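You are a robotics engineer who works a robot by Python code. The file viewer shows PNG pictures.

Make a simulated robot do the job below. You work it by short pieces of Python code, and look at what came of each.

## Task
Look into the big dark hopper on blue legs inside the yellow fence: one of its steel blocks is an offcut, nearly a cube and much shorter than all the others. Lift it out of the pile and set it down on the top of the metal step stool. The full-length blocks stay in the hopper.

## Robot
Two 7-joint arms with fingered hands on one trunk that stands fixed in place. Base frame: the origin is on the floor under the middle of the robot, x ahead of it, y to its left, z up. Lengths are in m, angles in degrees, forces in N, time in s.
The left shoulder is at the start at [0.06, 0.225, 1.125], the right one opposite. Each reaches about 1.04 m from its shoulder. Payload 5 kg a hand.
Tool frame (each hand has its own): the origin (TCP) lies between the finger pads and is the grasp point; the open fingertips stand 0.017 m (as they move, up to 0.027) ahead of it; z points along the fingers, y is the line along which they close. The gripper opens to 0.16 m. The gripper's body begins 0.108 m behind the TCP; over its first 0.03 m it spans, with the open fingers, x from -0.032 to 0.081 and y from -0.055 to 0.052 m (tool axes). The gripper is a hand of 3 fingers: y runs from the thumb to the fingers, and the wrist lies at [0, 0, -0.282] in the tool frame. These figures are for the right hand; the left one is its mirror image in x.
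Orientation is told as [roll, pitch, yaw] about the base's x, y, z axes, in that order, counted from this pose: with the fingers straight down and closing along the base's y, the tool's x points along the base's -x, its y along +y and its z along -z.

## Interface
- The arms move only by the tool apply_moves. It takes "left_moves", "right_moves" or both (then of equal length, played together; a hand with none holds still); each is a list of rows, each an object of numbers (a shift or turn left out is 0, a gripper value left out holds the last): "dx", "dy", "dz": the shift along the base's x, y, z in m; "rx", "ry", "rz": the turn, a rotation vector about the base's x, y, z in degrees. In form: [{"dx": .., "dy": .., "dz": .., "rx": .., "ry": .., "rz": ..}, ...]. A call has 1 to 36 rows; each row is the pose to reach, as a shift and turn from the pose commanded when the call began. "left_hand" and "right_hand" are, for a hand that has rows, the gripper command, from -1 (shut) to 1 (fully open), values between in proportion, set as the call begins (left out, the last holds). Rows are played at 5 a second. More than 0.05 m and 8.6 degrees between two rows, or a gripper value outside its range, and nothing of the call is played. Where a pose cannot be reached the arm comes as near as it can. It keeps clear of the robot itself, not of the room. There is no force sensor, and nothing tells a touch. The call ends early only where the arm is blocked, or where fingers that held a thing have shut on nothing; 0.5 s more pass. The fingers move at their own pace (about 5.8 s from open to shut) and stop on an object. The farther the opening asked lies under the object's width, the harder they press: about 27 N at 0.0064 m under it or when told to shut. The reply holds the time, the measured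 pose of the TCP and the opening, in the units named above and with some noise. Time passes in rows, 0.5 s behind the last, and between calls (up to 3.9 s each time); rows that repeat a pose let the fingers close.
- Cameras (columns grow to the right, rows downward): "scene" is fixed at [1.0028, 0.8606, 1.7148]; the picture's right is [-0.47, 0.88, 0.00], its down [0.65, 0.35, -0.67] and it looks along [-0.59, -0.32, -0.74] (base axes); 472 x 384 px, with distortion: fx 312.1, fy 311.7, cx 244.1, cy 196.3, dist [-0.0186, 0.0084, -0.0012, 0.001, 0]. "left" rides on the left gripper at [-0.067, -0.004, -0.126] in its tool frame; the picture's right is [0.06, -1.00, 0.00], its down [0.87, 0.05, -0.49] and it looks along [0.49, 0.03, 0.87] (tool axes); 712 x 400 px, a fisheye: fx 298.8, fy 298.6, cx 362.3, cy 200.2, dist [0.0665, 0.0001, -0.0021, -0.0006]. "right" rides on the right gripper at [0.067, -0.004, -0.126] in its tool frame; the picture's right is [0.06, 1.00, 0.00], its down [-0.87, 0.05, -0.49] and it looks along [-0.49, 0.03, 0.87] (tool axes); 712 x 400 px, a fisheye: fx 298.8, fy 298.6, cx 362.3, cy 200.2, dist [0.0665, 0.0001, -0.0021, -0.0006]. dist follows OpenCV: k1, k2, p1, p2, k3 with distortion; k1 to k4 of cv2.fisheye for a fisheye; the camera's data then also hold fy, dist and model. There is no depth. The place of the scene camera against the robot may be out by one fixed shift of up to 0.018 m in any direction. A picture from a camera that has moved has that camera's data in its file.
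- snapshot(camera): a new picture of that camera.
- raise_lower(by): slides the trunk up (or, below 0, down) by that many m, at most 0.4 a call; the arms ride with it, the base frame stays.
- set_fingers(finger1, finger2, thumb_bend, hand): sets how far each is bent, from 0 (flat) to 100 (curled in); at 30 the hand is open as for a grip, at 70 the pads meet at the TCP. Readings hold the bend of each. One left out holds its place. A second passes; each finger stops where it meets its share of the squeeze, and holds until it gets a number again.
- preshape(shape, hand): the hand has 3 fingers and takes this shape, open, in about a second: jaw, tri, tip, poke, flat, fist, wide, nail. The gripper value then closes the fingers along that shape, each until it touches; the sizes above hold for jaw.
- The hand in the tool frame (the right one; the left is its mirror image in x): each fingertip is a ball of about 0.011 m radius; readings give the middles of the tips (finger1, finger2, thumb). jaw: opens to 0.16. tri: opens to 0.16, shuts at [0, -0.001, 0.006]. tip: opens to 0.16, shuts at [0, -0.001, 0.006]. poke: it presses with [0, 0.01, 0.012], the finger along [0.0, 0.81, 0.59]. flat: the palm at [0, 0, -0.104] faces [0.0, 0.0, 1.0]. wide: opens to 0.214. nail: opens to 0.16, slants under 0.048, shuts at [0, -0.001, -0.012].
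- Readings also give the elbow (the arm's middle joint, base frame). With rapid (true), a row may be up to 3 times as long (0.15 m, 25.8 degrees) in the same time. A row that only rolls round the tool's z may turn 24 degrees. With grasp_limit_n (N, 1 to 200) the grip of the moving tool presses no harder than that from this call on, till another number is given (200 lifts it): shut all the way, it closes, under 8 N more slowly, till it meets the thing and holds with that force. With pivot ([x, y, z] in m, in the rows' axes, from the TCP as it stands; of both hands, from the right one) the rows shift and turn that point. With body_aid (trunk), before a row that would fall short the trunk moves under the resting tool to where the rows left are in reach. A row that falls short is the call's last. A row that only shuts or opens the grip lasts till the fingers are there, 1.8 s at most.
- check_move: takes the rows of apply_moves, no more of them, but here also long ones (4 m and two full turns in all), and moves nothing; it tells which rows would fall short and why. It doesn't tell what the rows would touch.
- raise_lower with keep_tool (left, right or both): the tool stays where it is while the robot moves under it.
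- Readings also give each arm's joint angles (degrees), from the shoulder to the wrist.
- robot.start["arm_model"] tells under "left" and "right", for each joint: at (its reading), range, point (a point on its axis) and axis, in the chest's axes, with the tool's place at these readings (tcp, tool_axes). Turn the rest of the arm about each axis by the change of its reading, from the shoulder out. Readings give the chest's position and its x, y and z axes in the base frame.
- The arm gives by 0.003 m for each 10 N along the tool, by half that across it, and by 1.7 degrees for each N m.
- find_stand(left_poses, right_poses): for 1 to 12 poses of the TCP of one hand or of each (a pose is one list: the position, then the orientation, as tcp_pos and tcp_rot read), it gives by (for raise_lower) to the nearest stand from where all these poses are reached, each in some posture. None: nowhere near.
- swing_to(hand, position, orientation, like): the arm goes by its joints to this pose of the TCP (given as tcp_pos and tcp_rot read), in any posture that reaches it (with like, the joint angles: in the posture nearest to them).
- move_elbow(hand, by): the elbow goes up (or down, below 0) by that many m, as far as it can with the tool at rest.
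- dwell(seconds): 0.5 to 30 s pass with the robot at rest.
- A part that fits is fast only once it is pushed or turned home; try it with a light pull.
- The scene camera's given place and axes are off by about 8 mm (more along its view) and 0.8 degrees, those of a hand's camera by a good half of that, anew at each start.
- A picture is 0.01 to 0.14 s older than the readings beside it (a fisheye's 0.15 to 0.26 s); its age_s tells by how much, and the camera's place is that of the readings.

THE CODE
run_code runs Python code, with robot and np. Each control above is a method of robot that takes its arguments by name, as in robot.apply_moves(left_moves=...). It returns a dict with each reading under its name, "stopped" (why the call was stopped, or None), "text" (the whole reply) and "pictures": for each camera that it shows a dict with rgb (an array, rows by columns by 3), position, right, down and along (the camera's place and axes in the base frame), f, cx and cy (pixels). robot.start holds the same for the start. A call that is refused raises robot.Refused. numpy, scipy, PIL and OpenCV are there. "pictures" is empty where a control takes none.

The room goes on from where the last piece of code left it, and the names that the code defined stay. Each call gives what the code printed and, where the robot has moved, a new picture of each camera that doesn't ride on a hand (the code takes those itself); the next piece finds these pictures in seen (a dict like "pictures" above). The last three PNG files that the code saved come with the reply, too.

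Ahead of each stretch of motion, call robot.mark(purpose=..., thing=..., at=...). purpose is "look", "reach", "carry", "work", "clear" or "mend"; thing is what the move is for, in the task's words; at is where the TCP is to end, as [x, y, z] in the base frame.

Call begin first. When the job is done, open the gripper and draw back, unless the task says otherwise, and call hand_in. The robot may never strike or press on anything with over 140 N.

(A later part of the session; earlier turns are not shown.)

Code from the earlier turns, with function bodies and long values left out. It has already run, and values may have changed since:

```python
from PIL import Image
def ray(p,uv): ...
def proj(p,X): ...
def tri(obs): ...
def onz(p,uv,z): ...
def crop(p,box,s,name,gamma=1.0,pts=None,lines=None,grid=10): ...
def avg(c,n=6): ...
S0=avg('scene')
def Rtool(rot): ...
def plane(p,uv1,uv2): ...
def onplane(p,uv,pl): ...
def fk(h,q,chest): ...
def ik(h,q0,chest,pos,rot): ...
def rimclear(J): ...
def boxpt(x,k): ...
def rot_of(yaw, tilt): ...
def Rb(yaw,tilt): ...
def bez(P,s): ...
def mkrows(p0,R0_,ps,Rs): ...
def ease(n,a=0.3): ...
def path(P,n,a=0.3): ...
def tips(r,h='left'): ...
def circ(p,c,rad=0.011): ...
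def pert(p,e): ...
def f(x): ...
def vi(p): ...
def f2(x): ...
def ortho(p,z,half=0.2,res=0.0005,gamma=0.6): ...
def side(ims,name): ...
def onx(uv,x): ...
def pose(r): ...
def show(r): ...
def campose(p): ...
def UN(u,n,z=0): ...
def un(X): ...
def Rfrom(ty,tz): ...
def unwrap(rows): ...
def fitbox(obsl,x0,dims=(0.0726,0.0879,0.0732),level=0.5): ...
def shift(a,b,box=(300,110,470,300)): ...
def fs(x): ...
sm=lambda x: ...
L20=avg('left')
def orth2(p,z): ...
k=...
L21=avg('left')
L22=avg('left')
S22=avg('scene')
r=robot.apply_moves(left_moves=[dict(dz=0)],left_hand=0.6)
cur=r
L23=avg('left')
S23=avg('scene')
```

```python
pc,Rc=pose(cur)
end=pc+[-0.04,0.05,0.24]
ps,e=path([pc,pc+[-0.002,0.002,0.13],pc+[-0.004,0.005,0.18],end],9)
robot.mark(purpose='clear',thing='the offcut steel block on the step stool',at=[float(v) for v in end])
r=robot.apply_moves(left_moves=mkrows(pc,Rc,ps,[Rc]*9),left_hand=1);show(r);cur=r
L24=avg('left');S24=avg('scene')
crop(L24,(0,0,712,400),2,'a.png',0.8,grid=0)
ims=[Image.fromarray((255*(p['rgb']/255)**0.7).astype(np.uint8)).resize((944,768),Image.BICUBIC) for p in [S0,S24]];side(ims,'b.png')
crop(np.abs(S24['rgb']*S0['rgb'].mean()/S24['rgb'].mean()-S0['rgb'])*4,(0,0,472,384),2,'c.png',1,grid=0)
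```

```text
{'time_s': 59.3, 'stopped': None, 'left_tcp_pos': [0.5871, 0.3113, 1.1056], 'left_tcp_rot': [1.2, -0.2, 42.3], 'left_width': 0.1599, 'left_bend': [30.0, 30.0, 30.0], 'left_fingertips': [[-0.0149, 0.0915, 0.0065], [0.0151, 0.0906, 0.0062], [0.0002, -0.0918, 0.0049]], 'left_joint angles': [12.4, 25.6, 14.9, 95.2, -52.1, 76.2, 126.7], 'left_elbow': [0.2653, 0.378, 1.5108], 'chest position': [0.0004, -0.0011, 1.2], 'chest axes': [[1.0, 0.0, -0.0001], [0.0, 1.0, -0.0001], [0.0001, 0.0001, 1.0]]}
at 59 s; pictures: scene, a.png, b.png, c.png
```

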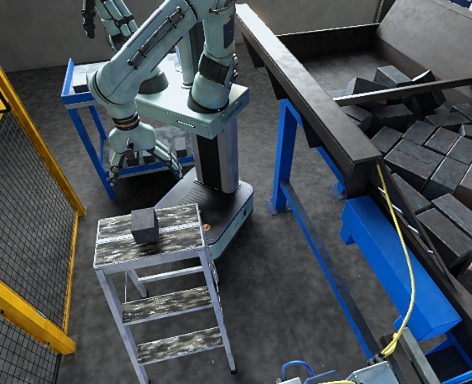

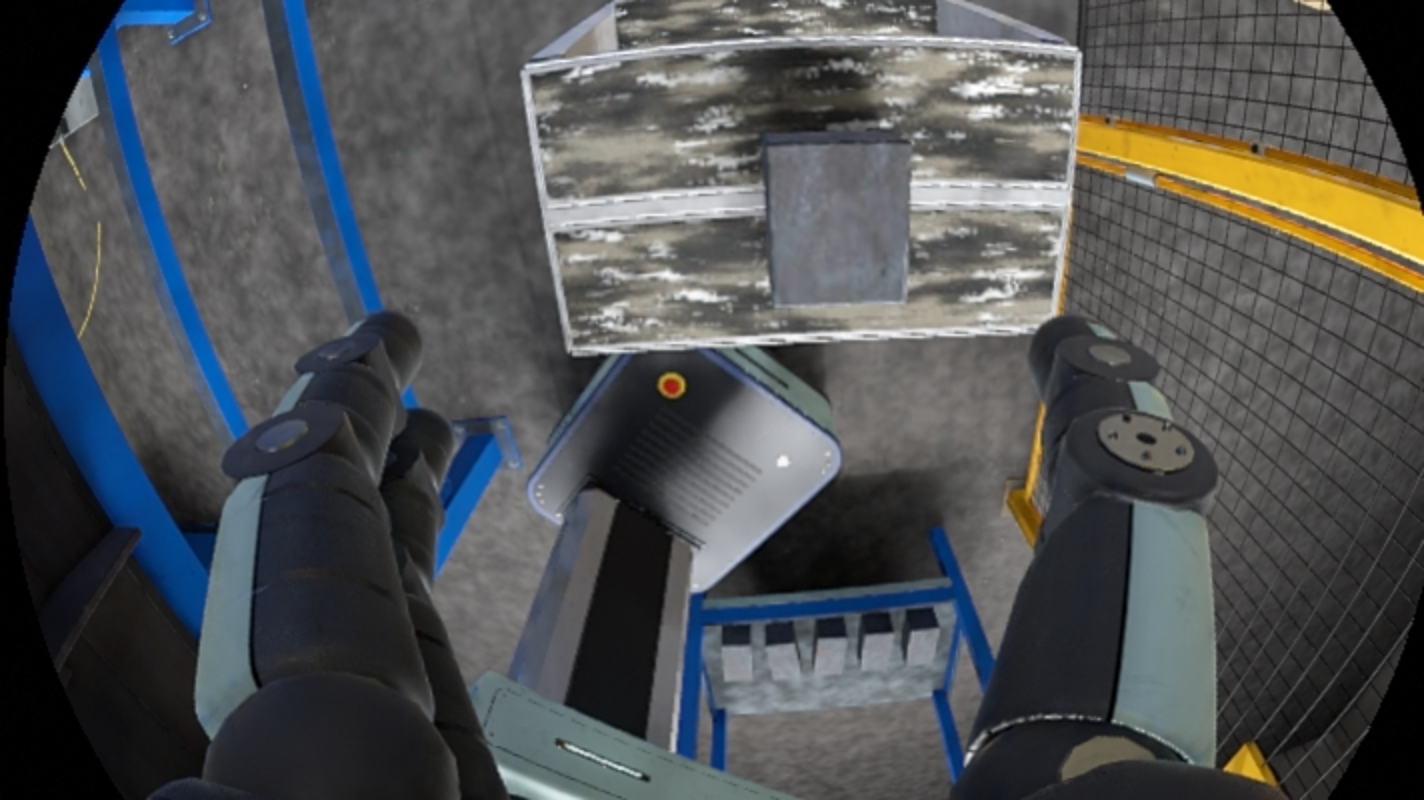

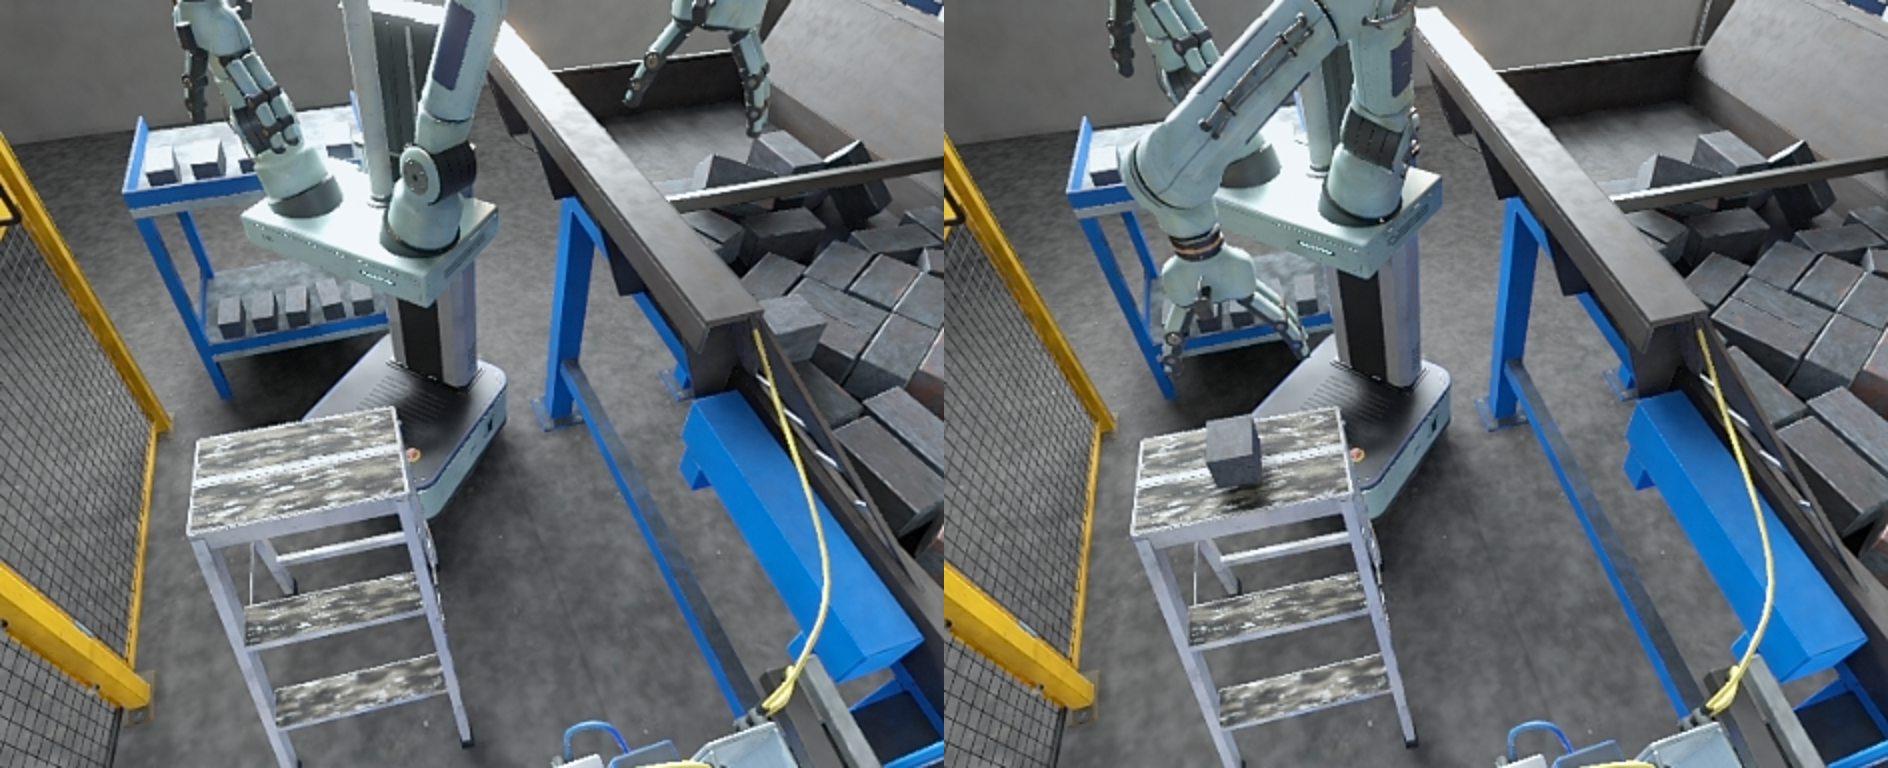

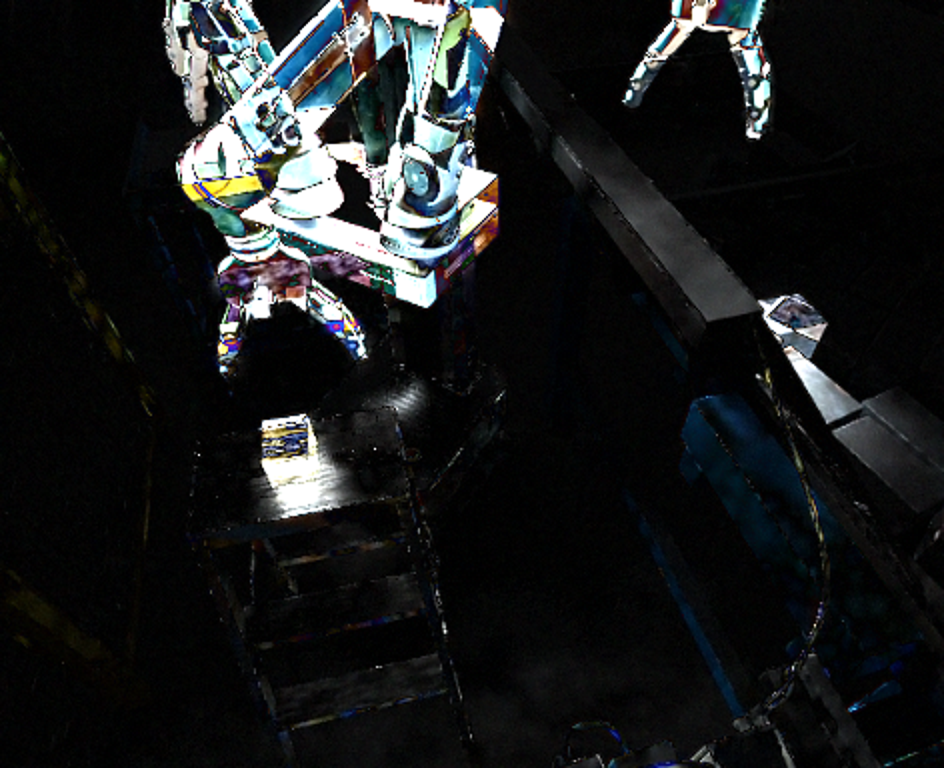

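Request:
hand_in()

```text
Handed in.
```

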